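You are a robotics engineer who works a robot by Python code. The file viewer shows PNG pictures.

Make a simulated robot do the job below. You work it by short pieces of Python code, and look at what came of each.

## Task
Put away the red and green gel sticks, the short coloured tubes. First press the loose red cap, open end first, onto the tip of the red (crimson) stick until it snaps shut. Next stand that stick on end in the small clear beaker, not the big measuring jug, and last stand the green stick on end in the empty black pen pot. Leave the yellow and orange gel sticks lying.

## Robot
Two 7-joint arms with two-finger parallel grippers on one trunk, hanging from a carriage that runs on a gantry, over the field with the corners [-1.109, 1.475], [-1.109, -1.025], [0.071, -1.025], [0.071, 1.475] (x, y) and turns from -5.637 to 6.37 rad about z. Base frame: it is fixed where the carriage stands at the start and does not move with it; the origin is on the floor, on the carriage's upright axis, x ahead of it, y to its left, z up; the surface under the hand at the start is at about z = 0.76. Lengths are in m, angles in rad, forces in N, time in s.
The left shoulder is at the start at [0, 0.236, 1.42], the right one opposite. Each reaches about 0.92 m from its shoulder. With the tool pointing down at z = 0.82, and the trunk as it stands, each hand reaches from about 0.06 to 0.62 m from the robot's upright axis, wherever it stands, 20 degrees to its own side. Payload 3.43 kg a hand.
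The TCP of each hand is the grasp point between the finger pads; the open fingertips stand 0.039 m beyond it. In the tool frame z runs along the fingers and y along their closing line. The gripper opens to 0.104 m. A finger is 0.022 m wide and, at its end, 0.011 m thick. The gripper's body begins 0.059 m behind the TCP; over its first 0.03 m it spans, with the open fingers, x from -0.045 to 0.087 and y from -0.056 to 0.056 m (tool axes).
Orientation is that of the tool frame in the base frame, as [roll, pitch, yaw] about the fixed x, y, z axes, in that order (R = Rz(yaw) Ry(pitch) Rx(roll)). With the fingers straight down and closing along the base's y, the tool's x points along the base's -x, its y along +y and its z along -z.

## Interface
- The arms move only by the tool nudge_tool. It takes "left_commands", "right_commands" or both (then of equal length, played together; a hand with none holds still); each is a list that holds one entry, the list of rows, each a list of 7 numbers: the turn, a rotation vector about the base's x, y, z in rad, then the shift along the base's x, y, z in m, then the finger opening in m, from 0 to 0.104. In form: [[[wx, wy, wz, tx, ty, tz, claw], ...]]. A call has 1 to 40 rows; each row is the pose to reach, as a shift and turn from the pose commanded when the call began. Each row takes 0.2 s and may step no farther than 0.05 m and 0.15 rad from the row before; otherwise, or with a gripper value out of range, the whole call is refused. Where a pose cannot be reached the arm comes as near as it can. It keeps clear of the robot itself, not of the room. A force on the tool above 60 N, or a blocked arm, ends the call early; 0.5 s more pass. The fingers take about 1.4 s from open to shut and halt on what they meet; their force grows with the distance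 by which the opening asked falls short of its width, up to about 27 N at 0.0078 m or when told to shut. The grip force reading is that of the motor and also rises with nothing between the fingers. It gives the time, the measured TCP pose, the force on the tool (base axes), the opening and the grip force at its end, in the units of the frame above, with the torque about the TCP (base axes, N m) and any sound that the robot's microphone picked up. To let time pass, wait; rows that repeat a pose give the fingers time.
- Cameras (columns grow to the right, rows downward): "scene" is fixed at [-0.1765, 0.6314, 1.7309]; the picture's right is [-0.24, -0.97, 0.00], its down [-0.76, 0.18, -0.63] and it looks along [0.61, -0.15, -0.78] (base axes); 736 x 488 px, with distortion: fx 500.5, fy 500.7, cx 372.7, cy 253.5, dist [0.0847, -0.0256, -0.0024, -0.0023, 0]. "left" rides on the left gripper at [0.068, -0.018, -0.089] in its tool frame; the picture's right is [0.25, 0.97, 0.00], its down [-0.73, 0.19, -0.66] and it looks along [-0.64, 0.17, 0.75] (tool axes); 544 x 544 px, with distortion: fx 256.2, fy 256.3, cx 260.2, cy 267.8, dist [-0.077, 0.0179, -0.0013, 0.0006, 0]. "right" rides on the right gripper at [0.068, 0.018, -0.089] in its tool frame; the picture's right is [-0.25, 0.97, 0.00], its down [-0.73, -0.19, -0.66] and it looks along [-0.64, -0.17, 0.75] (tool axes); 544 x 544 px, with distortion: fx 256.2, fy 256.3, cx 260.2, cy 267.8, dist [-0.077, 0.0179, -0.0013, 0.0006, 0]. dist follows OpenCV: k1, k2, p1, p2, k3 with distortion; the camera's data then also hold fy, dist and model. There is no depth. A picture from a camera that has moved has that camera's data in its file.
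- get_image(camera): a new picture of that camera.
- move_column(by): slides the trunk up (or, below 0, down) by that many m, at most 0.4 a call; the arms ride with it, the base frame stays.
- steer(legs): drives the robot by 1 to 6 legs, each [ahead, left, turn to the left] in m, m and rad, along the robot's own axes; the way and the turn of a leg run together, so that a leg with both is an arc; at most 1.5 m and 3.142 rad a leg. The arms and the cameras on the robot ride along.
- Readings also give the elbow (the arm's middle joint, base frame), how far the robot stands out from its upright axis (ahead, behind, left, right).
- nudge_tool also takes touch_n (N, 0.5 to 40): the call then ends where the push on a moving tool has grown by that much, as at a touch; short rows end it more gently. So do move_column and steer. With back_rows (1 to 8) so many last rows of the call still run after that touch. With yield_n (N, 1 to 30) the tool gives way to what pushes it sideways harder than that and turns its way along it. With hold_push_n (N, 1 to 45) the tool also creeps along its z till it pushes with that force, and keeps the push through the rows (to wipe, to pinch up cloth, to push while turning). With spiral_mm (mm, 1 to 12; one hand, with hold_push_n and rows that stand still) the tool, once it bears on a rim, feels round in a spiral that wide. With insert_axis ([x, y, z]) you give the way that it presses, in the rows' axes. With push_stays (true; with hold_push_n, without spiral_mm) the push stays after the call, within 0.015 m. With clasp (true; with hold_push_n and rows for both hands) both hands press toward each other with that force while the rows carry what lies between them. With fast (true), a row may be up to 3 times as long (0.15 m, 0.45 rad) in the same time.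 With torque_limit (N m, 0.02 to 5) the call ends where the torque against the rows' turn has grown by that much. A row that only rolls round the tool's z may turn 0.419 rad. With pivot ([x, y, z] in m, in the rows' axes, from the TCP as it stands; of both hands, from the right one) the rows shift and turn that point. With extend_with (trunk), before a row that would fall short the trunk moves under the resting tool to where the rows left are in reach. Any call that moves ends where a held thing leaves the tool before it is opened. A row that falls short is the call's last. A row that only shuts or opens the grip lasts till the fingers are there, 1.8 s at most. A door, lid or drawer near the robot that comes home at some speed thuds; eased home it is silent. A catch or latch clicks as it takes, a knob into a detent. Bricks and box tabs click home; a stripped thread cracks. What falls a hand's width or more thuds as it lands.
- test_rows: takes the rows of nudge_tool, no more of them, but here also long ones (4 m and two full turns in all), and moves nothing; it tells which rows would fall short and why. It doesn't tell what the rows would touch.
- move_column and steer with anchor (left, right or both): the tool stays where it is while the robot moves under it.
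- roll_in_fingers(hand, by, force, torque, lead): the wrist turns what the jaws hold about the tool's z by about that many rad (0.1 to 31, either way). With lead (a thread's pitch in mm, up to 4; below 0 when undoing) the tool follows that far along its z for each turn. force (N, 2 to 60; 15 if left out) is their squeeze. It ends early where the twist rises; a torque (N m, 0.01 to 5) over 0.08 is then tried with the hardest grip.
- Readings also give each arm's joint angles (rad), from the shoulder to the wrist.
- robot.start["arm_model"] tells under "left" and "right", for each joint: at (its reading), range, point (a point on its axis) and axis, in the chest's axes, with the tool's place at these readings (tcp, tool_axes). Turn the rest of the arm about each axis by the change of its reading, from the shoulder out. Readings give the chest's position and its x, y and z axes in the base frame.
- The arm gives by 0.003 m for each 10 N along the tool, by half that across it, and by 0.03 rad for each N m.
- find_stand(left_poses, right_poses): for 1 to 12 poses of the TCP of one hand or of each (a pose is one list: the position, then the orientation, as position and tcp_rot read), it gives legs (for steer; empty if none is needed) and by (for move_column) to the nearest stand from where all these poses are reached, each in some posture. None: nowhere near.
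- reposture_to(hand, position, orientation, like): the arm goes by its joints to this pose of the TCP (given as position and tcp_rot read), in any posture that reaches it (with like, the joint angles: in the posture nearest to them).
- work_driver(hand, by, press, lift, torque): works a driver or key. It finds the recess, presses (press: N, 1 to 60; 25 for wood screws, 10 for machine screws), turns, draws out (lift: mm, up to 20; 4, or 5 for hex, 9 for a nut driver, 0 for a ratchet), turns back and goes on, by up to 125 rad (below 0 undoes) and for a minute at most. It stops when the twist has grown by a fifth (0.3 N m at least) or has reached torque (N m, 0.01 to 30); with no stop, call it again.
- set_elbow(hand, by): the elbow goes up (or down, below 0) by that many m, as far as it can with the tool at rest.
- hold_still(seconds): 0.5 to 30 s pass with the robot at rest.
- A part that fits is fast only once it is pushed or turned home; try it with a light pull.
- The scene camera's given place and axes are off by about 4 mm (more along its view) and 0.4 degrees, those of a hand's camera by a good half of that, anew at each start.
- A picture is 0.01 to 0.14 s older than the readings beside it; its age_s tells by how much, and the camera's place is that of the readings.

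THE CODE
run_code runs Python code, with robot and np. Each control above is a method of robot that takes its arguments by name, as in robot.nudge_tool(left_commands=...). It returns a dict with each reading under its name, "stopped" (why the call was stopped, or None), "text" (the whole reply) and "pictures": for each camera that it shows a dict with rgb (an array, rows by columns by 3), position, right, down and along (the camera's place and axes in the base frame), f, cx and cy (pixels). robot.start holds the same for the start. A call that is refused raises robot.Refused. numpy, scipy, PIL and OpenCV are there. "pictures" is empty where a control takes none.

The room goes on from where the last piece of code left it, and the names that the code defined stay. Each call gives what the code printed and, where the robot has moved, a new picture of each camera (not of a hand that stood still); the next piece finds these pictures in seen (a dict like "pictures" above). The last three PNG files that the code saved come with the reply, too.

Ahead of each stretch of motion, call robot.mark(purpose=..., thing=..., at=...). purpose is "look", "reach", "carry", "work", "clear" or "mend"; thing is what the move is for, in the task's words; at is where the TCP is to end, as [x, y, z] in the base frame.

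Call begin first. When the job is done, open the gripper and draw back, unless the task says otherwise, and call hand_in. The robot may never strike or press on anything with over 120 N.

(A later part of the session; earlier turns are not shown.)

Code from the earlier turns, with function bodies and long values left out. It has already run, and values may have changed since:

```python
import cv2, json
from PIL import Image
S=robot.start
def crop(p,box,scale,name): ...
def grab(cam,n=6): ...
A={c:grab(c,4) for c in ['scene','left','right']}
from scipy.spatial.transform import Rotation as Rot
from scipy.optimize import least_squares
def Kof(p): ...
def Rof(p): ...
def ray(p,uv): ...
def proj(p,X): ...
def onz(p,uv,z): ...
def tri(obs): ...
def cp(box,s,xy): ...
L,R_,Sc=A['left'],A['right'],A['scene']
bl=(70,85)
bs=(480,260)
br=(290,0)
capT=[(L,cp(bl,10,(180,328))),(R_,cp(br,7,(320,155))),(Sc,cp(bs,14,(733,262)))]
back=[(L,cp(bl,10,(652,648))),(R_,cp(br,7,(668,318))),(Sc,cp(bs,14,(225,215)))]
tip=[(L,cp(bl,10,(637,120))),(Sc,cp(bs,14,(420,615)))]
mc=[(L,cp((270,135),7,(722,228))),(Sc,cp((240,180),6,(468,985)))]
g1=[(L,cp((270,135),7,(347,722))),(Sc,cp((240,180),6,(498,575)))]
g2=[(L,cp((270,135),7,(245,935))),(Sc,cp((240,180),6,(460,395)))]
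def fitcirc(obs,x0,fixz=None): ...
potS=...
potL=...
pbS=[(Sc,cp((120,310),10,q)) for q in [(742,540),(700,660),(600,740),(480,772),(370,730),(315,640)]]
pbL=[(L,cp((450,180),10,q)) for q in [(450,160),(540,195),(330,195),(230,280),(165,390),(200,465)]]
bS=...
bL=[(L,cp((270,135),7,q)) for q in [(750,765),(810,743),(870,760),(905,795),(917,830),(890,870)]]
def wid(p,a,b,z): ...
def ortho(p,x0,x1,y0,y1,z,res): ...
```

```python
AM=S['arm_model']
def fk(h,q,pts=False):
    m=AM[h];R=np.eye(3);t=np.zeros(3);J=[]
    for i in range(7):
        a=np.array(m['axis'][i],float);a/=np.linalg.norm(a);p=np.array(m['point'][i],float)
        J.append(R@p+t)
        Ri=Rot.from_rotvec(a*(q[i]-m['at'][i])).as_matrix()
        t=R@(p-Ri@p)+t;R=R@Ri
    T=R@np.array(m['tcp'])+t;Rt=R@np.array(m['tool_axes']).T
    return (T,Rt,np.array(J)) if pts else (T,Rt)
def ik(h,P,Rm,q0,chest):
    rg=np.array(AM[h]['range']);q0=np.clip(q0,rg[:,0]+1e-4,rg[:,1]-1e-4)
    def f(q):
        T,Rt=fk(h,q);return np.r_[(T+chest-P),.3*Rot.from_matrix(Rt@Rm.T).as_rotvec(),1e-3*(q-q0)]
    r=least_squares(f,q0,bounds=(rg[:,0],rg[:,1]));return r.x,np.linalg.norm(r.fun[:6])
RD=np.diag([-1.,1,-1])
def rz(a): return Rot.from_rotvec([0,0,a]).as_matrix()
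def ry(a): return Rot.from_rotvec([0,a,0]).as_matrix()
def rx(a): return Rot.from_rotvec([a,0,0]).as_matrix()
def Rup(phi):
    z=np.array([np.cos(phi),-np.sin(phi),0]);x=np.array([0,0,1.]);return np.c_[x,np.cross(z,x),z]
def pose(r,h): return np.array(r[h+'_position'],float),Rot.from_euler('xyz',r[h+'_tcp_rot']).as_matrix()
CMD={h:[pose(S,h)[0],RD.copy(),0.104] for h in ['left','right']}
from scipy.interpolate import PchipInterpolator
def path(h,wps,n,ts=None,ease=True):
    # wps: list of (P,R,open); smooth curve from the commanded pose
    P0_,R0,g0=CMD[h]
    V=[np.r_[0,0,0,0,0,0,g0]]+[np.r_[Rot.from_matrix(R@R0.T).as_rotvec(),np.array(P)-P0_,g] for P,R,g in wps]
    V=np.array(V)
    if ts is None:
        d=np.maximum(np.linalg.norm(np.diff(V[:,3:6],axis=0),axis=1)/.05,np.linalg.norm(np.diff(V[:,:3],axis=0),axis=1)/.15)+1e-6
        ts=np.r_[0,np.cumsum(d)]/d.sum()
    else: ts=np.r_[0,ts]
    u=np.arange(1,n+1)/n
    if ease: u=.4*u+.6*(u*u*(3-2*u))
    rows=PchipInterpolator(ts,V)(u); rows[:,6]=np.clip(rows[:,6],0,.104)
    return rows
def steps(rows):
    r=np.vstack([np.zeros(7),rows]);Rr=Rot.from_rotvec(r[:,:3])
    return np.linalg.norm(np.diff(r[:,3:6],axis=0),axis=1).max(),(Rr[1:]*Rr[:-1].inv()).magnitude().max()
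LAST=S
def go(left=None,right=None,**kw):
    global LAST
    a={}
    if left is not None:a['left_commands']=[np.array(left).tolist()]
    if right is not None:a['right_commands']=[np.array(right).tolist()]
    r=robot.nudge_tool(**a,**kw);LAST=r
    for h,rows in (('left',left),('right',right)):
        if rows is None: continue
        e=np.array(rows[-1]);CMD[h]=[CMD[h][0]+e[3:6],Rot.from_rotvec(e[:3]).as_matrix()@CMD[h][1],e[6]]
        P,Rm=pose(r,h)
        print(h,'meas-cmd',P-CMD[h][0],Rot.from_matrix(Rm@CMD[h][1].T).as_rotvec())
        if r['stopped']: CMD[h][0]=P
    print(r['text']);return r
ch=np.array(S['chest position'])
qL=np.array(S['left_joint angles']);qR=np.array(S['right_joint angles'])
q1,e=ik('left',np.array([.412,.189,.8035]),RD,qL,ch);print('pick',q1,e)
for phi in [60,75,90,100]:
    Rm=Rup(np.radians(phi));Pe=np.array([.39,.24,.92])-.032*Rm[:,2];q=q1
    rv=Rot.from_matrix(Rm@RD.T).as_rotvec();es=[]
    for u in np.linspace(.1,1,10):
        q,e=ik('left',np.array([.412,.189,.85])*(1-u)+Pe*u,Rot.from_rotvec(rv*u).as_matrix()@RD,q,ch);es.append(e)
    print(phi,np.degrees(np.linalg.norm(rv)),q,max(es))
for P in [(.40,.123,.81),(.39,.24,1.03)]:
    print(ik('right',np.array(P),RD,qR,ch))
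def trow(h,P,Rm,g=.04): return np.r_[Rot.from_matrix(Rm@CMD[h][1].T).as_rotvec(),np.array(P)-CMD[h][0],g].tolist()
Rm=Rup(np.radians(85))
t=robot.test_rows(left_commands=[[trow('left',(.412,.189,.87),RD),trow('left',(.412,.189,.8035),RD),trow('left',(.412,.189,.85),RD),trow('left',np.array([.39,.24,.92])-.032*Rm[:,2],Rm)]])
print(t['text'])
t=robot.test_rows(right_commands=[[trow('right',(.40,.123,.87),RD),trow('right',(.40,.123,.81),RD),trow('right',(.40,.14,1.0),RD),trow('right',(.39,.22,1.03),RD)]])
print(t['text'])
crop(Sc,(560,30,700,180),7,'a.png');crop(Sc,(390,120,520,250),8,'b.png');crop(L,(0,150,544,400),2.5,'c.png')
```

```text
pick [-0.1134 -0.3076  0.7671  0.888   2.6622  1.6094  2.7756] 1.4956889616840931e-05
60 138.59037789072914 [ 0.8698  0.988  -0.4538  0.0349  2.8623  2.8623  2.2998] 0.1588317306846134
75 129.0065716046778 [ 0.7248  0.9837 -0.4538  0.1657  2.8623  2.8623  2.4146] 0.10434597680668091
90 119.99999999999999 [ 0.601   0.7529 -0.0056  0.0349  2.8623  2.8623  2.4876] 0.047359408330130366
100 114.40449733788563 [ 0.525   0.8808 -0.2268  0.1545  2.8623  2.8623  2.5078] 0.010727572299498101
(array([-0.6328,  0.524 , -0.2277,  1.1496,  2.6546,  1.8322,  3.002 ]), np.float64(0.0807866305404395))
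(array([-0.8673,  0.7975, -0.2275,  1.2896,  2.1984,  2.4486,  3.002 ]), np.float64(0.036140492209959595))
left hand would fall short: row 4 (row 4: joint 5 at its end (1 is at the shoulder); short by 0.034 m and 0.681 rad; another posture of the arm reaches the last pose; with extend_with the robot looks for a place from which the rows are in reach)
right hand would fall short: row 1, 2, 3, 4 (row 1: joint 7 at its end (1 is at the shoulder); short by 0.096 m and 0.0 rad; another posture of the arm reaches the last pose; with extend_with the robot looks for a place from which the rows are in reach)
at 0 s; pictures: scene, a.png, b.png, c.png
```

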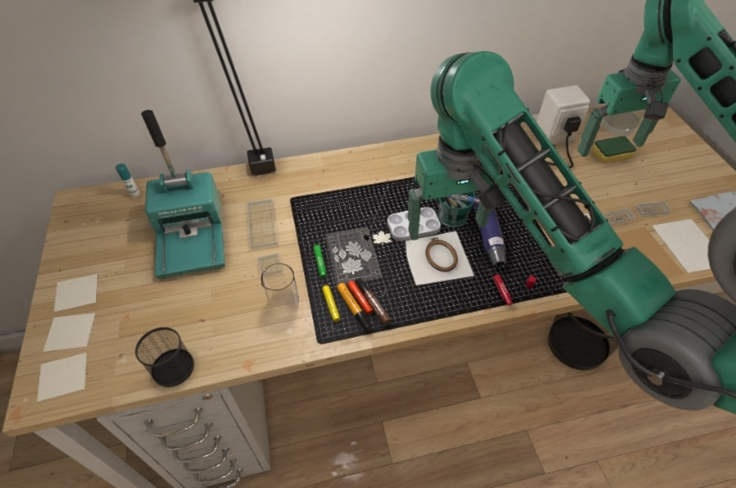

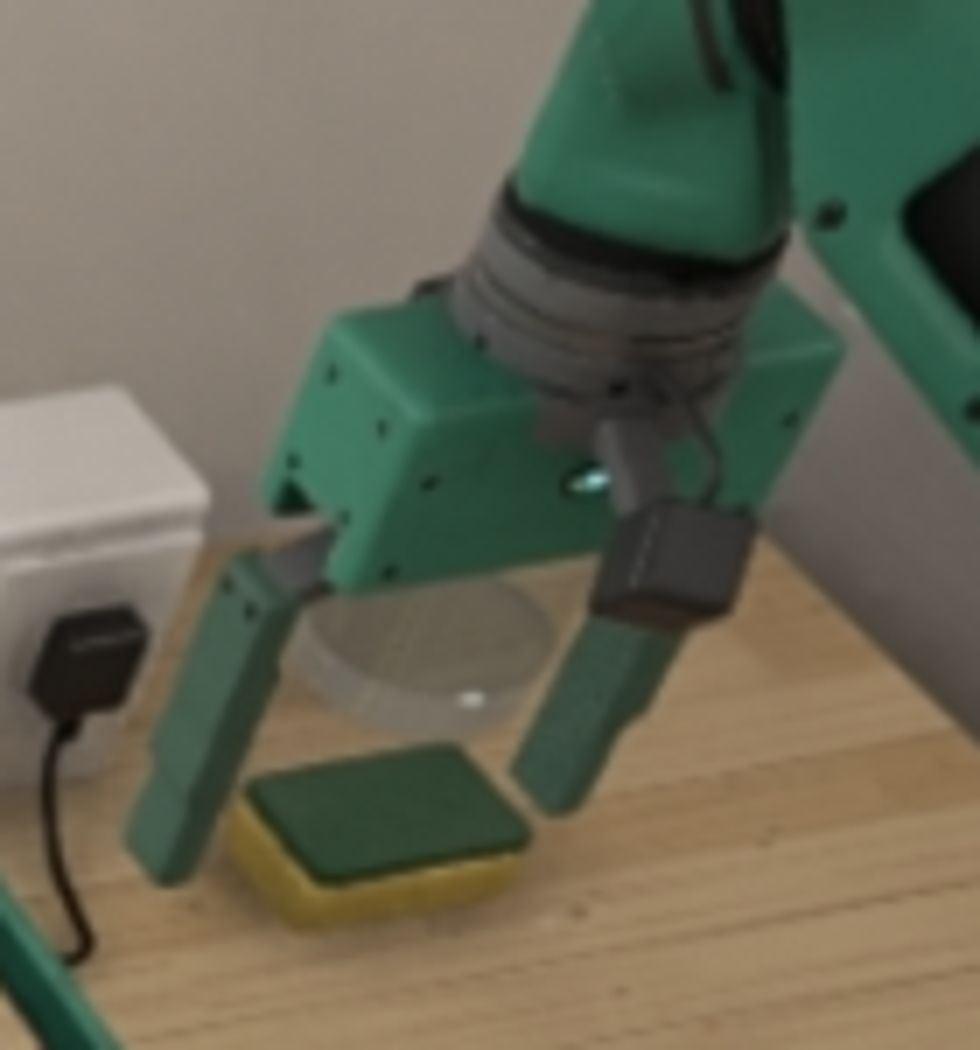

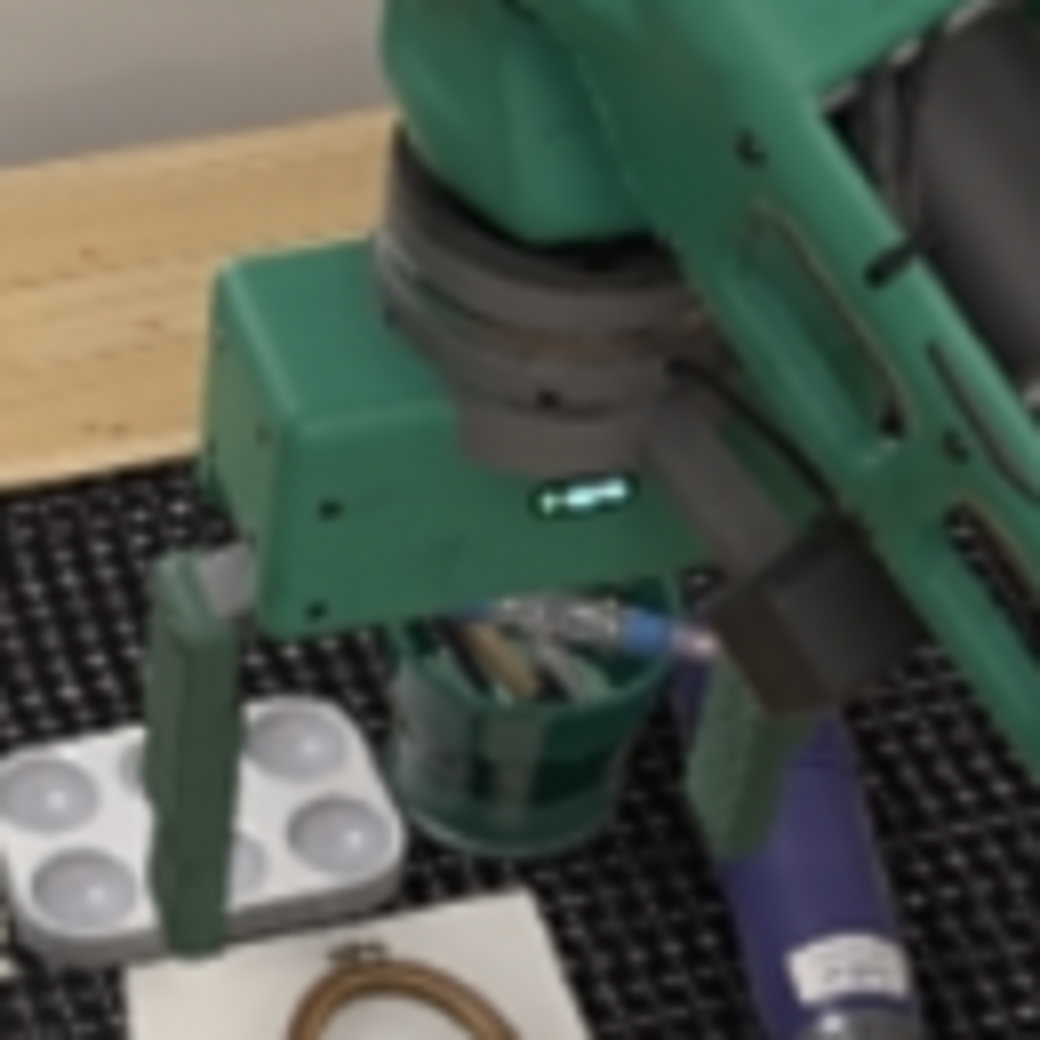

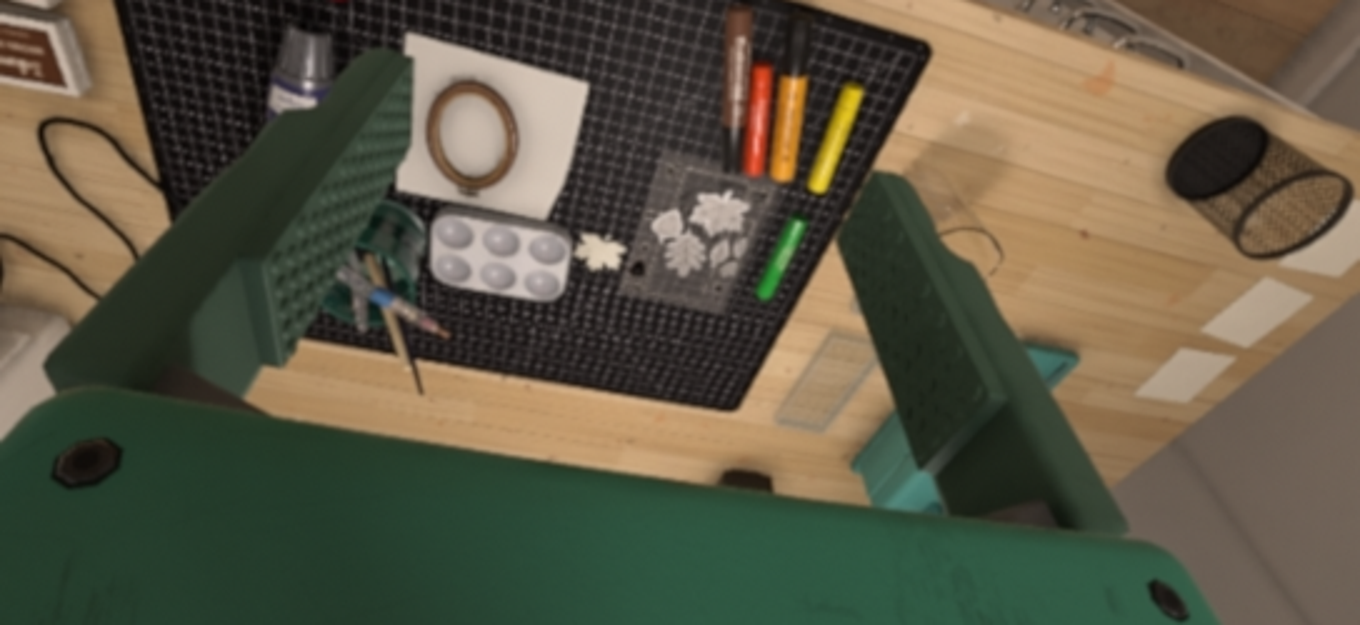

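```python
qlift,e=ik('left',np.array([.412,.189,.88]),RD,q1,ch);print('lift',qlift,e)
for phi in [30,45,60,75,90]:
    Rm=Rup(np.radians(phi));Pe=np.array([.42,.22,.93])-.032*Rm[:,2]
    for q7 in [2,-2]:
        s=qlift.copy();s[4:]=[2.4,-1.3,q7]
        q,e=ik('left',Pe,Rm,s,ch)
        print(phi,q,round(e,4),'elbow',fk('left',q,True)[2][3]+ch)
for yaw in [30,45,60]:
  for P in [(.40,.123,.81),(.42,.22,1.05)]:
    print(yaw,ik('right',np.array(P),rz(np.radians(yaw))@RD,qR,ch))
```

```text
lift [-0.1134 -0.4424  0.9405  1.0245  2.5586  1.8437  2.6721] 2.308732896324806e-06
30 [ 0.4773 -0.7767  0.7511  1.0998  2.2191 -1.2671  1.3511] 0.0 elbow [-0.0717  0.1992  1.1423]
30 [ 0.4771 -0.8018  0.8116  1.0509 -1.6211  1.2718 -2.5109] 0.0 elbow [-0.0692  0.2006  1.1465]
45 [ 0.5709 -0.5855  0.7389  0.9552  2.164  -1.6503  1.5958] 0.0 elbow [-0.0239  0.2211  1.1314]
45 [ 0.8891 -0.0496 -0.2283  1.8989  2.7573 -2.8623 -3.002 ] 0.2373 elbow [-0.011   0.2233  1.0929]
60 [ 0.586  -0.3458  0.6871  0.777   2.2007 -1.9914  1.7748] 0.0 elbow [0.0282 0.2552 1.1283]
60 [ 0.7452  0.0624 -0.2282  1.7763  2.772  -2.8623 -3.002 ] 0.2061 elbow [0.0143 0.2498 1.0931]
75 [ 0.5566 -0.0574  0.5764  0.572   2.2824 -2.3148  1.9236] 0.0 elbow [0.0872 0.2907 1.137 ]
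75 [ 0.6245  0.149  -0.2283  1.6719  2.7903 -2.8623 -3.002 ] 0.1862 elbow [0.0387 0.2644 1.0961]
90 [ 0.5012  0.3285  0.3486  0.3239  2.3743 -2.6322  2.0308] 0.0 elbow [0.1596 0.3238 1.1647]
90 [ 0.517   0.2181 -0.2283  1.5823  2.8103 -2.8623 -3.002 ] 0.1829 elbow [0.0609 0.271  1.1003]
30 (array([-0.7303,  0.4201,  0.1303,  0.7693,  2.677 ,  1.5729,  2.8837]), np.float64(1.564200713288559e-05))
30 (array([-0.8254,  0.6166,  0.2986,  0.874 ,  2.3381,  2.2428,  2.6399]), np.float64(1.0479731866963912e-05))
45 (array([-0.7303,  0.4177,  0.1365,  0.7645,  2.6774,  1.5718,  2.6223]), np.float64(1.5047525152088965e-05))
45 (array([-0.8254,  0.6106,  0.3149,  0.8613,  2.3408,  2.2385,  2.3808]), np.float64(9.588501202571815e-06))
60 (array([-0.7303,  0.4156,  0.1421,  0.7603,  2.6778,  1.5708,  2.3609]), np.float64(1.4530030914661696e-05))
60 (array([-0.8254,  0.6043,  0.3317,  0.8478,  2.3437,  2.2339,  2.122 ]), np.float64(8.843448242565124e-06))
at 0 s; pictures: none, as the robot has not moved
```

```python
HIST=[('left',A['left'],pose(S,'left')),('right',A['right'],pose(S,'right'))]
rows=path('left',[((.412,.189,.875),RD,.042)],11);print(steps(rows))
print(robot.test_rows(left_commands=[rows.tolist()])['text'])
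robot.mark(purpose='reach',thing='red (crimson) gel stick',at=[.412,.189,.805])
r=go(left=rows)
B=grab('left',4);HIST.append(('left',B,pose(r,'left')))
crop(B,(150,0,400,250),4,'a.png')
```

```text
(np.float64(0.041693119214503985), np.float64(0.0))
every row is in reach
left meas-cmd [ 0.0005 -0.0021  0.0005] [0.0016 0.004  0.0056]
t: 2.8
left_position: [0.4125, 0.1869, 0.8755]
left_tcp_rot: [3.14, -0.004, -3.136]
left_contact_force: [-0.2, 0.4, -0.1]
left_wrist_torque: [0.04, -0.01, 0.03]
left_opening: 0.0415
left_finger_force: 0.0
left_joint angles: [-0.117, -0.332, 0.693, 1.21, 2.52, 1.916, 2.642]
left_elbow: [0.0386, 0.2306, 1.1259]
right_position: [0.4757, 0.0086, 1.1201]
right_tcp_rot: [3.141, 0.0, -3.141]
right_contact_force: [-0.1, -0.6, 0.2]
right_wrist_torque: [0.01, 0.02, 0.01]
right_opening: 0.1042
right_finger_force: 0.0
right_joint angles: [-0.475, 0.211, 0.705, 1.143, 1.848, 2.859, 2.321]
right_elbow: [0.1667, -0.1488, 1.1916]
left joints allow a turn about the tool's z of: [5.76, -0.349]
trunk travel left (down, up): [-0.514, 0.126]
robot x, y, heading: [0.0022, 0.0031, 0.003]
stands out: [0.54, 0.125, 0.315, 0.331]
chest position: [0.0002, 0.0012, 1.4181]
chest axes: [[1.0, 0.0, -0.0001], [0.0, 1.0, 0.0001], [0.0001, -0.0001, 1.0]]
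at 3 s; pictures: scene, left, a.png
```

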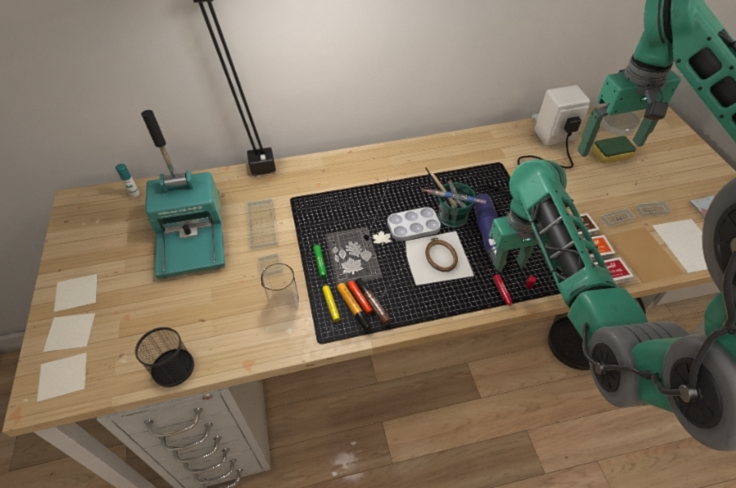

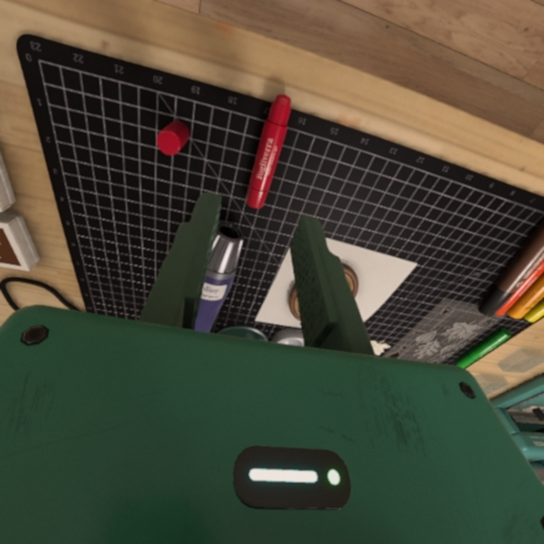

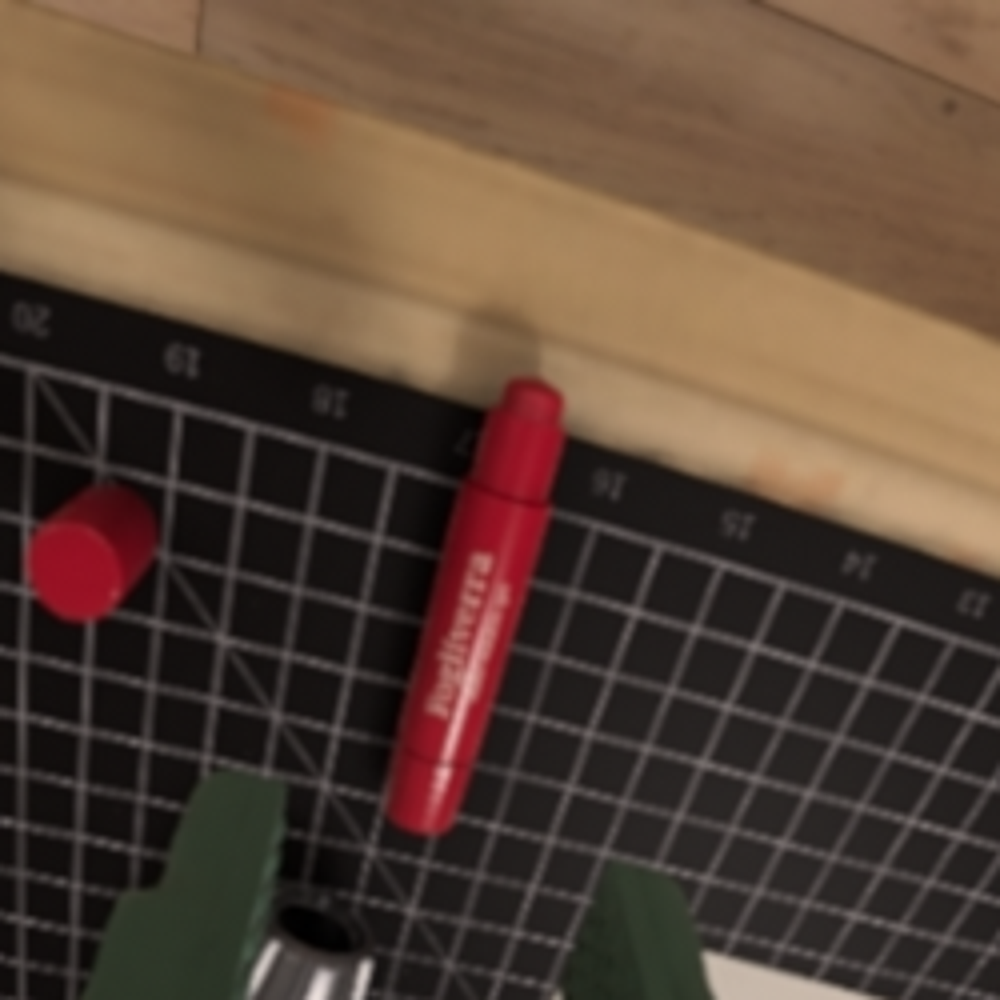

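```python
from scipy import ndimage as ndi
G=dict(x=.592,y=.320,z=.763,a=0.,p=.0127)
def gridpt(i,j,g):
    u=(np.asarray(i)-17)*g[4];v=(np.asarray(j)-23)*g[4];c,s=np.cos(g[3]),np.sin(g[3])
    return np.c_[g[0]+c*u-s*v,g[1]+s*u+c*v,np.full(np.size(u),g[2])]
g0=np.array([.592,.320,.763,0,.0127])
o=ortho(B,.34,.60,0.0,.36,.763,.0003)
I,J=np.meshgrid(np.arange(35),np.arange(47),indexing='ij');I=I.ravel();J=J.ravel()
for X in gridpt(I,J,g0):
    cv2.circle(o,(int(round((.36-X[1])/.0003)),int(round((.60-X[0])/.0003))),2,(255,255,0),-1)
Image.fromarray(o).save('a.png')
o=ortho(L,.34,.84,0.0,.64,.763,.0005)
for X in gridpt(I,J,g0):
    cv2.circle(o,(int(round((.64-X[1])/.0005)),int(round((.84-X[0])/.0005))),1,(255,255,0),-1)
Image.fromarray(o).save('b.png')
for h,p,(P,Rm) in HIST:
    print(h,Rm.T@(p['position']-P),(Rm.T@Rof(p)).T.ravel())
```

```text
left [ 0.0669 -0.0183 -0.0903] [ 0.2535  0.9673  0.0027 -0.7302  0.1932 -0.6553 -0.6345  0.1642  0.7553]
right [ 0.0657  0.0192 -0.0888] [-0.2536  0.9673  0.002  -0.7288 -0.1897 -0.658  -0.6361 -0.1683  0.753 ]
left [ 0.0673 -0.0177 -0.089 ] [ 0.2506  0.9681 -0.002  -0.7305  0.1877 -0.6566 -0.6353  0.166   0.7542]
at 3 s; pictures: a.png, b.png
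```

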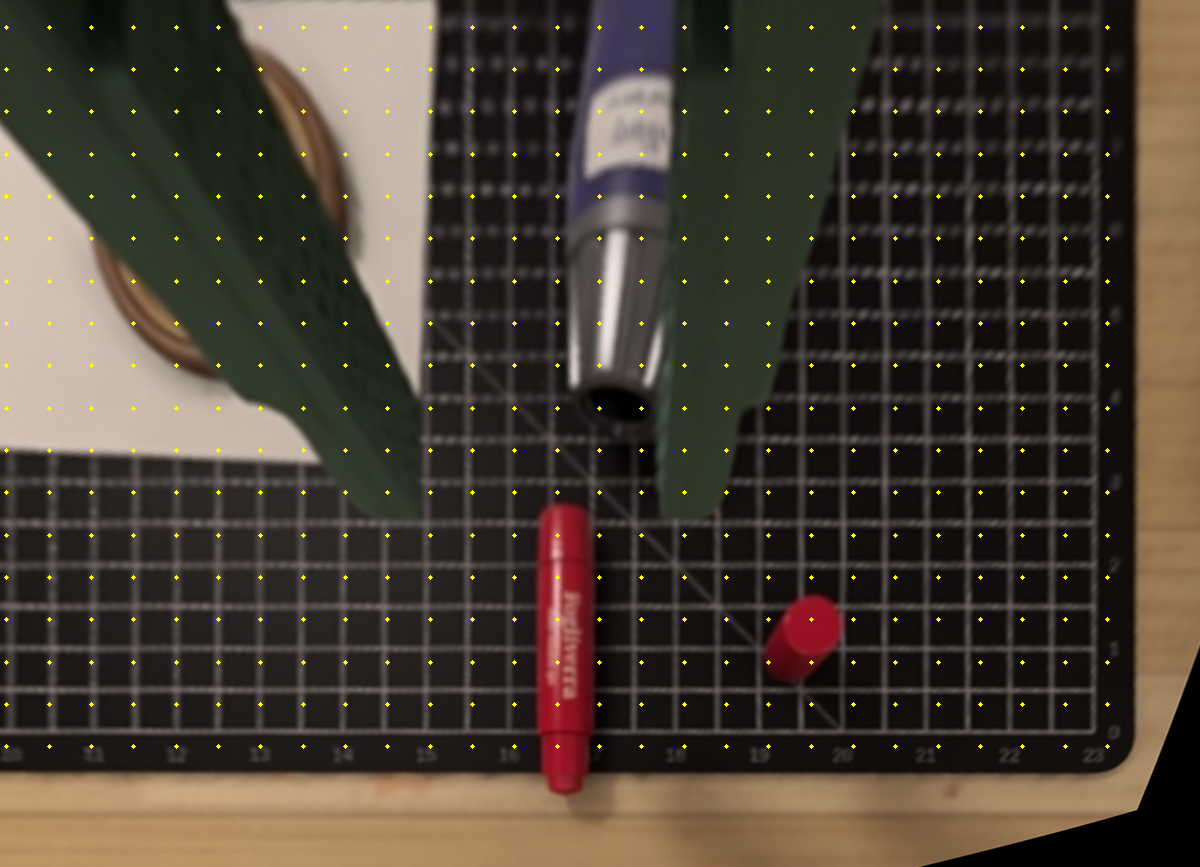

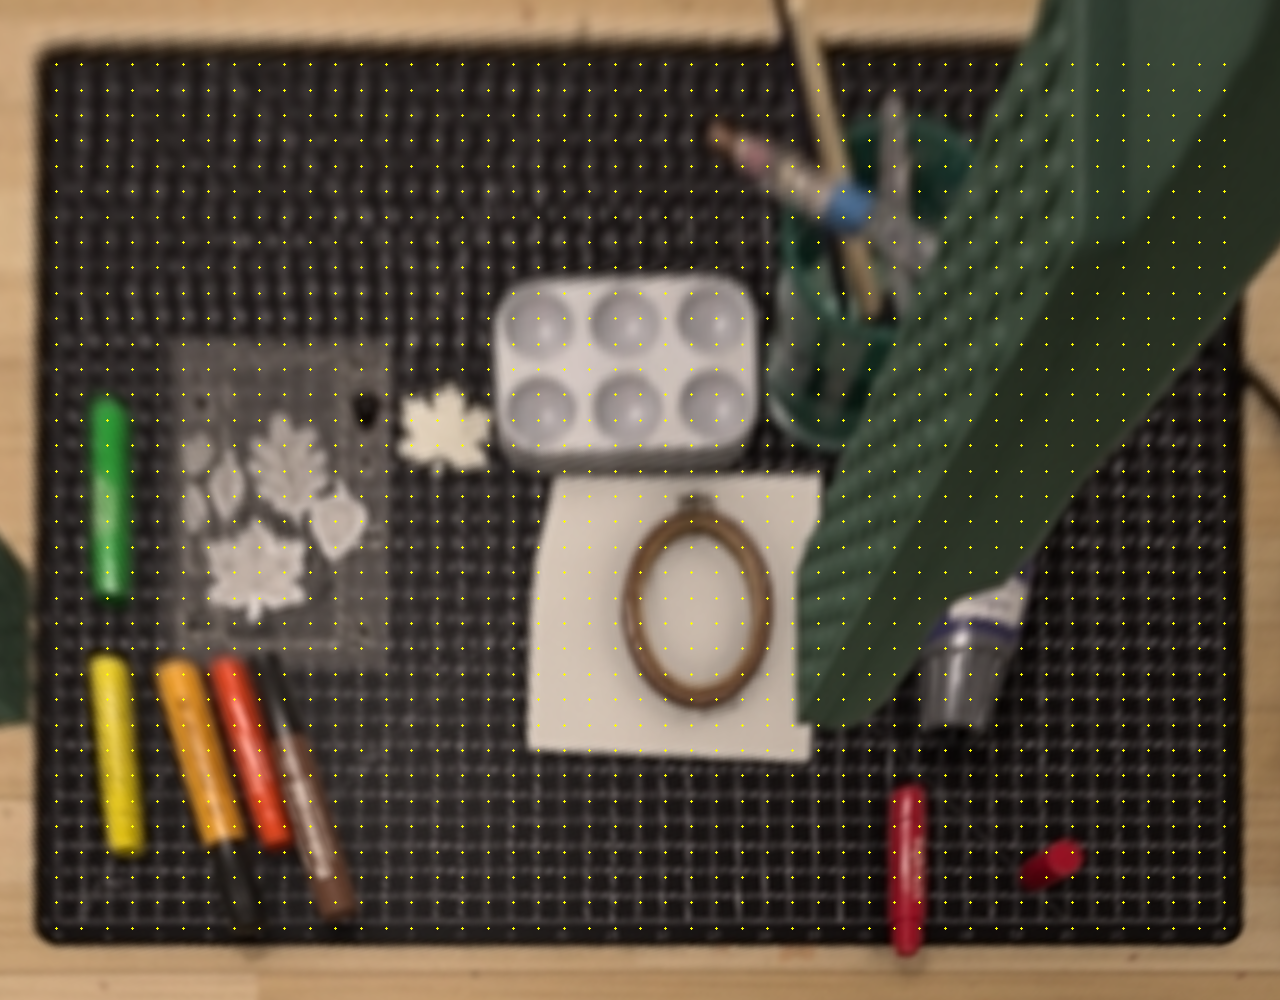

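```python
def detect(p,g,res=.0005,srch=.004):
    x0,x1,y0,y1=.35,.84,0.0,.64
    o=ortho(p,x0,x1,y0,y1,g[2],res).astype(np.float32).mean(2)
    n=int(.0095/res);k=np.arange(-n,n+1)*res
    ln=np.exp(-(k/.0012)**2/2);T=np.maximum(ln[:,None],ln[None,:]).astype(np.float32)
    C=cv2.matchTemplate(cv2.copyMakeBorder(o,n,n,n,n,cv2.BORDER_REPLICATE),T,cv2.TM_CCOEFF_NORMED)
    out=[];w=int(srch/res)
    for i,j,X in zip(I,J,gridpt(I,J,g)):
        if i in(0,34) or j in(0,46):continue
        Xc=Rof(p).T@(X-p['position'])
        if Xc[2]<.03 or np.hypot(*Xc[:2])/Xc[2]>1.5: continue
        r0=int(round((x1-X[0])/res));c0=int(round((y1-X[1])/res))
        W=C[r0-w:r0+w+1,c0-w:c0+w+1];a,b=np.unravel_index(W.argmax(),W.shape)
        if W[a,b]<.7 or a in(0,2*w) or b in(0,2*w):continue
        da=.5*(W[a-1,b]-W[a+1,b])/(W[a-1,b]-2*W[a,b]+W[a+1,b]);db=.5*(W[a,b-1]-W[a,b+1])/(W[a,b-1]-2*W[a,b]+W[a,b+1])
        uv=proj(p,[x1-(r0-w+a+da)*res,y1-(c0-w+b+db)*res,g[2]])[0]
        out.append((i,j,*uv))
    return np.array(out)
def adj(p,d):
    q=dict(p);Rm=Rof(p);q['position']=np.array(p['position'])+Rm@d[:3];R2=Rm@Rot.from_rotvec(d[3:]).as_matrix()
    q['right'],q['down'],q['along']=R2.T;return q
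g1=np.array([.3805+17*.0125,.032+23*.0125,.763,0,.0125])
VIEWS=[('scene',Sc),('left',L),('right',R_),('left',B)]
DET=[detect(p,g1,srch=.006) for h,p in VIEWS];print([len(d) for d in DET])
CI={'scene':0,'left':1,'right':2}
def bundle():
    n=len(VIEWS)
    def un(x): return x[:5],x[5:23].reshape(3,6),x[23:].reshape(n,6)
    def f(x):
        g,c,e=un(x);res=[]
        for k,((h,p),d) in enumerate(zip(VIEWS,DET)):
            if len(d)==0: continue
            rr=(proj(adj(p,c[CI[h]]+e[k]),gridpt(d[:,0],d[:,1],g))-d[:,2:]).ravel()/.4
            res.append(np.sign(rr)*np.sqrt(np.log1p(rr**2)))
        res+= [c[0]/np.r_[.004,.004,.008,[.007]*3],c[1]/np.r_[.002,.002,.003,[.004]*3],c[2]/np.r_[.002,.002,.003,[.004]*3],(e/np.r_[[.0006]*3,[.002]*3]).ravel()]
        return np.concatenate(res)
    r=least_squares(f,np.r_[g1,np.zeros(18+6*n)],x_scale=.001)
    g,c,e=un(r.x);sd=np.sqrt(np.diag(np.linalg.inv(r.jac.T@r.jac)))
    print('grid',g,g[4],sd[:5]);print(c);print(e)
    for k,((h,p),d) in enumerate(zip(VIEWS,DET)):
        if len(d): print(h,len(d),np.median(np.linalg.norm(proj(adj(p,c[CI[h]]+e[k]),gridpt(d[:,0],d[:,1],g))-d[:,2:],axis=1)))
    return g,c,e
g,C_,E_=bundle()
DET=[detect(adj(p,C_[CI[h]]+E_[k]),g) for k,(h,p) in enumerate(VIEWS)]
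g,C_,E_=bundle()
Bc=adj(B,C_[1]+E_[3])
o=ortho(Bc,.345,.455,.165,.215,g[2]+.008,.0001);Image.fromarray(o).save('a.png')
o=ortho(Bc,.37,.43,.095,.155,g[2]+.029,.0001);o2=ortho(adj(R_,C_[2]+E_[2]),.37,.43,.095,.155,g[2]+.029,.0001);Image.fromarray(np.hstack([o,o2])).save('b.png')
```

```text
[362, 348, 381, 341]
grid [0.5897 0.3211 0.7604 0.0084 0.0126] 0.012645541187901746 [0.0018 0.0016 0.0021 0.0022 0.    ]
[[-0.0248 -0.0183 -0.0088 -0.0178  0.0171 -0.011 ]
 [-0.0027 -0.0045 -0.0032  0.0005  0.0083 -0.0042]
 [-0.0018 -0.0015  0.0015  0.0001  0.0037 -0.007 ]]
[[-0.0006 -0.0004 -0.     -0.0015  0.0014 -0.0009]
 [-0.0007 -0.0005 -0.      0.0004  0.0006 -0.0002]
 [-0.0002 -0.0001  0.0001  0.      0.0009 -0.0017]
 [ 0.0004  0.0001 -0.0001 -0.0003  0.0015 -0.0008]]
scene 362 0.5954851661653255
left 348 0.10120650549831317
right 381 0.11926655218411533
left 341 0.09959721780035811
grid [0.5897 0.3211 0.7603 0.0082 0.0126] 0.012646337395239123 [0.0018 0.0016 0.0021 0.0022 0.    ]
[[-0.0243 -0.0184 -0.0092 -0.0179  0.0166 -0.011 ]
 [-0.0027 -0.0045 -0.0031  0.0005  0.0082 -0.0041]
 [-0.0017 -0.0015  0.0015  0.0001  0.0036 -0.0069]]
[[-0.0005 -0.0004 -0.0001 -0.0015  0.0014 -0.0009]
 [-0.0007 -0.0005 -0.      0.0004  0.0006 -0.0002]
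 [-0.0002 -0.0001  0.0001  0.      0.0009 -0.0017]
 [ 0.0004  0.0001 -0.0001 -0.0003  0.0015 -0.0008]]
scene 294 0.4729463816225711
left 351 0.10402477209344747
right 377 0.11748116305753166
left 343 0.10302945074619166
at 3 s; pictures: a.png, b.png
```

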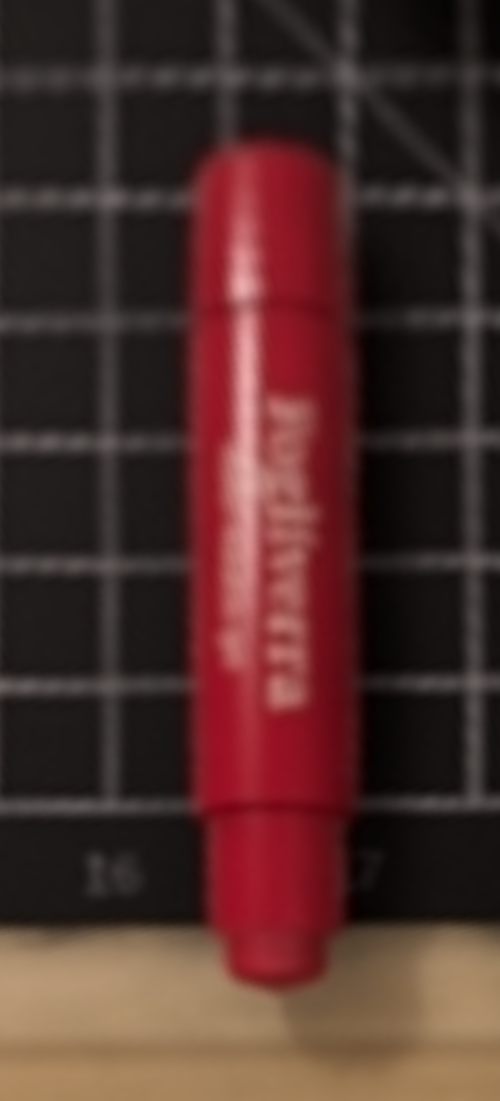

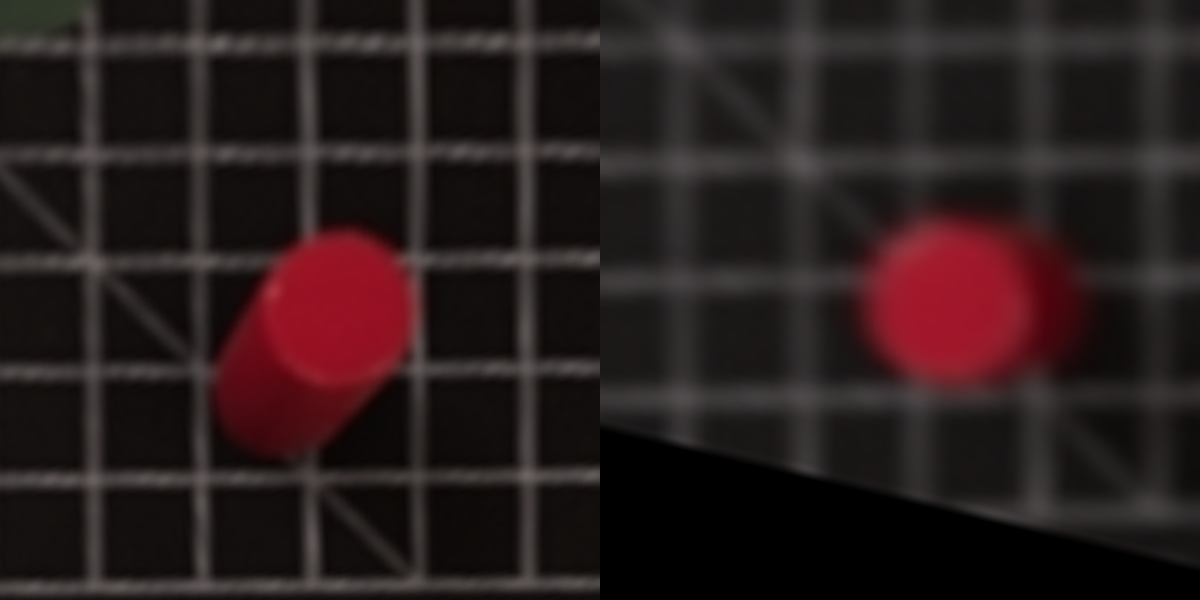

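```python
DET[0]=np.zeros((0,4));g,C_,E_=bundle()
Sg=dict(Sc);Sg['position']=Sc['position']+np.array([0.001,.006,0])
DET[0]=detect(Sg,g,srch=.005);g,C_,E_=bundle()
DET[0]=detect(adj(Sc,C_[0]+E_[0]),g,srch=.004);g,C_,E_=bundle()
def toolcam(h,p,corr=None):
    q=dict(p);s=-1 if h=='left' else 1
    q['position']=np.array([.068,s*.018,-.089]);q['right']=np.array([-s*.2535,.9673,0]);q['down']=np.array([-.7293,-s*.1911,-.657]);q['along']=np.array([-.6355,-s*.1666,.7539])
    return q if corr is None else adj(q,corr)
def overlay(p,box,s,lines,name,col=(255,255,0)):
    im=np.array(Image.fromarray(p['rgb']).crop(box).resize((int((box[2]-box[0])*s),int((box[3]-box[1])*s)),Image.BICUBIC))
    for l in lines:
        uv=(proj(p,l)+.5-np.array(box[:2]))*s
        cv2.polylines(im,[np.round(uv).astype(np.int32)],False,col,1,cv2.LINE_AA)
    if name: Image.fromarray(im).save(name)
    return im
def fingerlines(op):
    ls=[]
    for s in(-1,1):
        for y in (op/2,op/2+.011):
            ls.append(np.array([[.011,s*y,0],[.011,s*y,.039],[-.011,s*y,.039],[-.011,s*y,0]]))
        ls.append(np.array([[.011,s*op/2,.039],[.011,s*(op/2+.011),.039]]))
    return ls
def bright(p,gm=.6):
    q=dict(p);q['rgb']=(255*(p['rgb']/255.)**gm).astype(np.uint8);return q
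overlay(toolcam('left',bright(B)),(140,170,380,360),5,fingerlines(.0415),'a.png')
overlay(toolcam('left',bright(L)),(60,150,440,340),3.5,fingerlines(.104),'b.png')
overlay(toolcam('right',bright(R_)),(80,150,460,340),3.5,fingerlines(.104),'c.png');
```

```text
grid [0.5948 0.3227 0.7605 0.0002 0.0127] 0.012691401391146946 [0.0019 0.0016 0.0021 0.0025 0.    ]
[[ 0.     -0.     -0.     -0.      0.     -0.    ]
 [-0.0001 -0.0006 -0.0014  0.0001  0.0037  0.0013]
 [ 0.0005  0.0005  0.0012  0.0001 -0.0006 -0.002 ]]
[[-0.     -0.     -0.      0.     -0.      0.    ]
 [-0.0001  0.0003  0.0001 -0.0001  0.0001  0.0004]
 [ 0.      0.      0.      0.     -0.0002 -0.0005]
 [ 0.0001 -0.0004 -0.0002  0.0001  0.0008 -0.0001]]
left 351 0.09991901817871233
right 377 0.11757373376781838
left 343 0.10371406596217267
grid [0.5945 0.3226 0.7611 0.0004 0.0127] 0.01269873568321827 [0.0018 0.0016 0.0021 0.0022 0.    ]
[[-0.0019  0.0019  0.0124  0.0004 -0.003  -0.0005]
 [-0.0002 -0.0005 -0.0023  0.0001  0.0038  0.0012]
 [ 0.0002  0.0008  0.0004  0.0001 -0.0005 -0.0022]]
[[-0.      0.      0.0001  0.     -0.0002 -0.    ]
 [-0.0001  0.0004  0.     -0.0001  0.0001  0.0004]
 [ 0.      0.0001  0.      0.     -0.0001 -0.0005]
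 [ 0.0001 -0.0004 -0.0001  0.0001  0.0008 -0.0001]]
scene 329 0.1252069649072091
left 351 0.09984953955868965
right 377 0.11723387481484362
left 343 0.10355284012508954
grid [0.5945 0.3226 0.7611 0.0004 0.0127] 0.012698902707727866 [0.0018 0.0016 0.0021 0.0022 0.    ]
[[-0.0018  0.0019  0.0124  0.0004 -0.0031 -0.0004]
 [-0.0002 -0.0005 -0.0023  0.0001  0.0038  0.0012]
 [ 0.0002  0.0008  0.0004  0.0001 -0.0005 -0.0021]]
[[-0.      0.      0.0001  0.     -0.0002 -0.    ]
 [-0.0001  0.0004  0.     -0.0001  0.0001  0.0004]
 [ 0.      0.0001  0.      0.     -0.0001 -0.0005]
 [ 0.0001 -0.0004 -0.0001  0.0001  0.0008 -0.0001]]
scene 383 0.1204759177751765
left 351 0.09988017193573762
right 377 0.11723133817831839
left 343 0.10355332119637779
at 3 s; pictures: a.png, b.png, c.png
```

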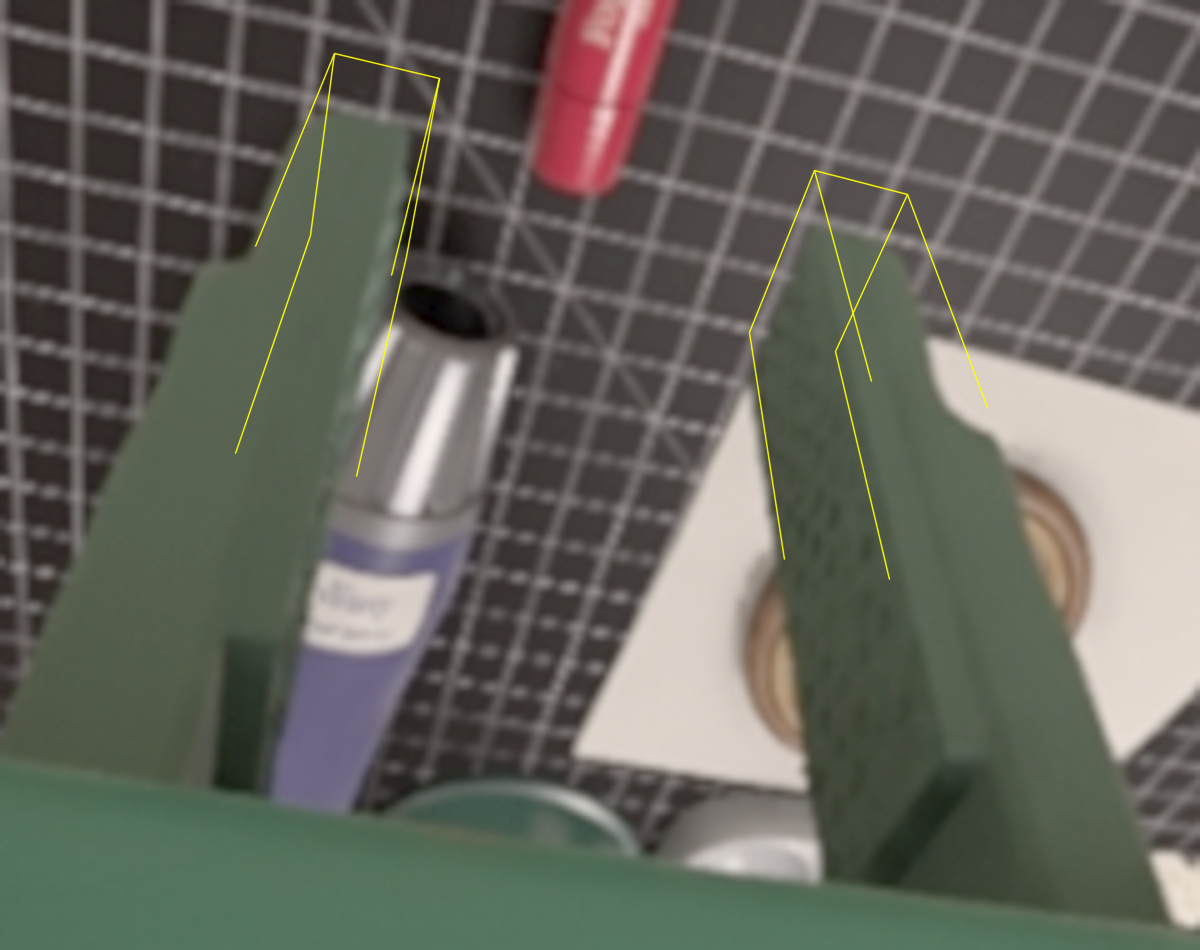

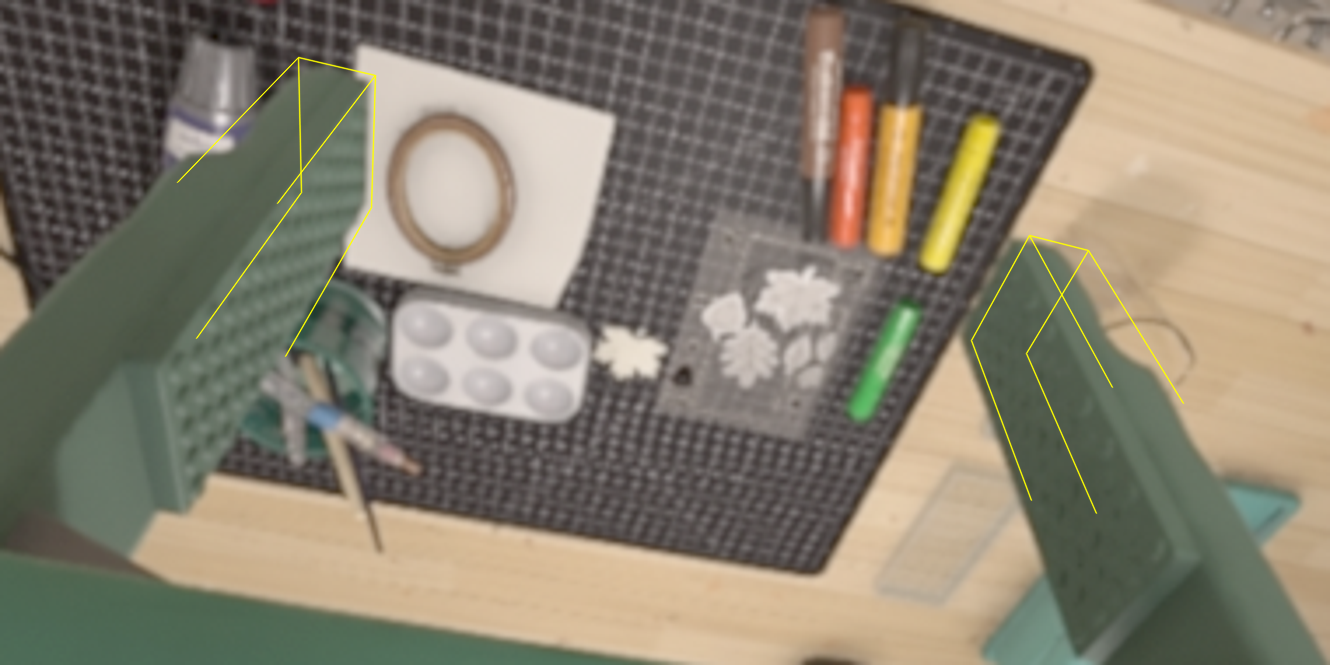

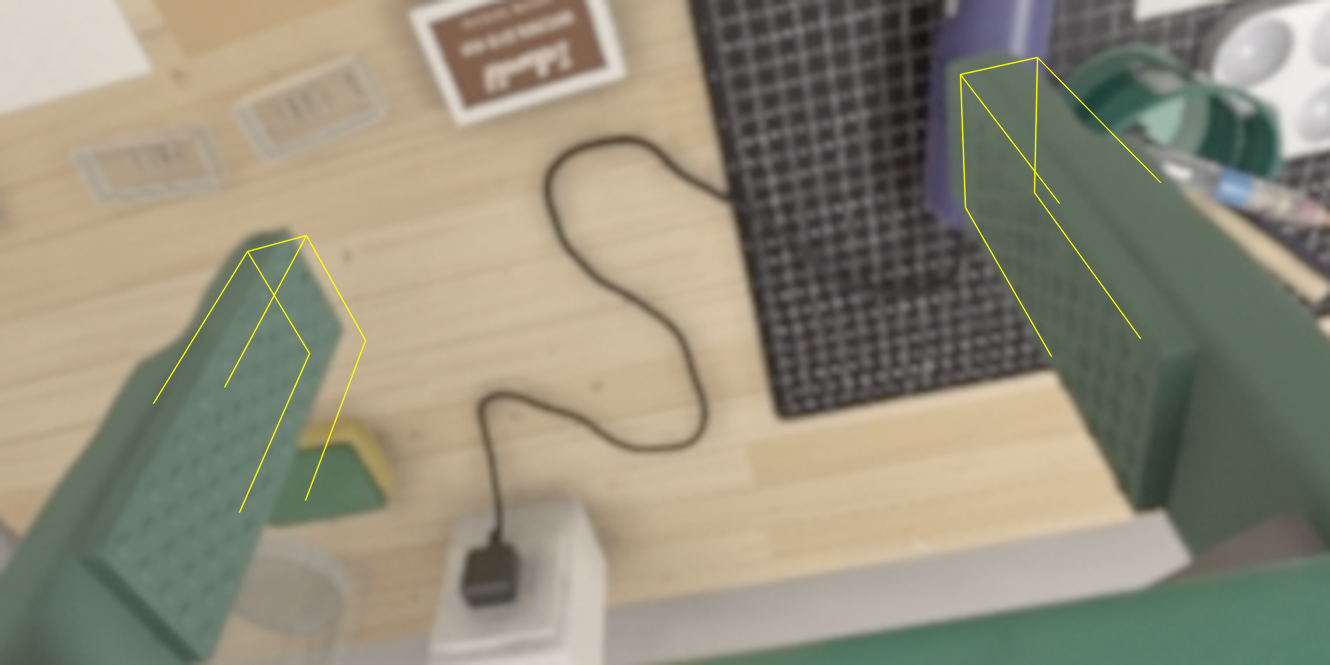

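```python
TL=toolcam('left',B);TR=toolcam('right',R_)
def onx(p,uv,x):
    o,d=ray(p,uv); return o+d*(x-o[0])/d[0]
def ony(p,uv,y):
    o,d=ray(p,uv); return o+d*(y-o[1])/d[1]
print('0.0415')
for n,q,x in [('tip- in',(410,127),.011),('tip+ in',(813,225),.011),('pad- rear',(275,640),.011),('pad+ rear',(950,760),.011),('tip+ far',(752,372),-.011)]:
    print(n,onx(TL,cp((140,170),5,q),x))
print('0.104')
for n,q,x in [('tip- in',(366,77),.011),('tip+ in',(1015,237),.011),('pad- rear',(163,365),.011),('pad+ rear',(1180,555),.011),('tip+ far',(963,335),-.011),('tip- far',(365,205),-.011),('pad- rear far',(190,510),-.011),('pad+ rear far',(1083,660),-.011)]:
    print(n,onx(TL,cp((60,150),3.5,q),x))
print('right .104')
for n,q,x in [('tip- in',(288,228),.011),('tip+ in',(946,68),.011),('pad- rear',(100,552),.011),('pad+ rear',(1160,355),.011),('tip- far',(342,330),-.011),('tip+ far',(950,200),-.011)]:
    print(n,onx(TR,cp((80,150),3.5,q),x))
Rn=grab('right',4);Sn=grab('scene',4)
crop(bright(Rn,.8),(320,0,544,200),5,'a.png')
P,Rm=pose(LAST,'left')
overlay(adj(bright(Sn,.8),C_[0]),(475,215,555,315),11,[P+l@Rm.T for l in fingerlines(.0415)],'b.png')
P,Rm=pose(S,'left')
overlay(adj(bright(Sc,.8),C_[0]),(400,150,510,250),11,[P+l@Rm.T for l in fingerlines(.104)],'c.png');
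```

```text
0.0415
tip- in [ 0.011  -0.0223  0.0264]
tip+ in [0.011  0.0189 0.026 ]
pad- rear [ 0.011  -0.0224 -0.0399]
pad+ rear [ 0.011   0.0193 -0.0404]
tip+ far [-0.011   0.0203  0.0307]
0.104
tip- in [ 0.011  -0.0529  0.0375]
tip+ in [0.011  0.0488 0.0369]
pad- rear [ 0.011  -0.0516 -0.0291]
pad+ rear [ 0.011   0.0491 -0.0289]
tip+ far [-0.011   0.0508  0.0401]
tip- far [-0.011  -0.053   0.0392]
pad- rear far [-0.011  -0.0527 -0.0267]
pad+ rear far [-0.011   0.0511 -0.0273]
right .104
tip- in [ 0.011  -0.0569  0.0436]
tip+ in [0.011  0.0508 0.0423]
pad- rear [ 0.011  -0.0574 -0.0269]
pad+ rear [ 0.011   0.0511 -0.0275]
tip- far [-0.011  -0.0579  0.0442]
tip+ far [-0.011   0.0505  0.042 ]
at 3 s; pictures: a.png, b.png, c.png
```

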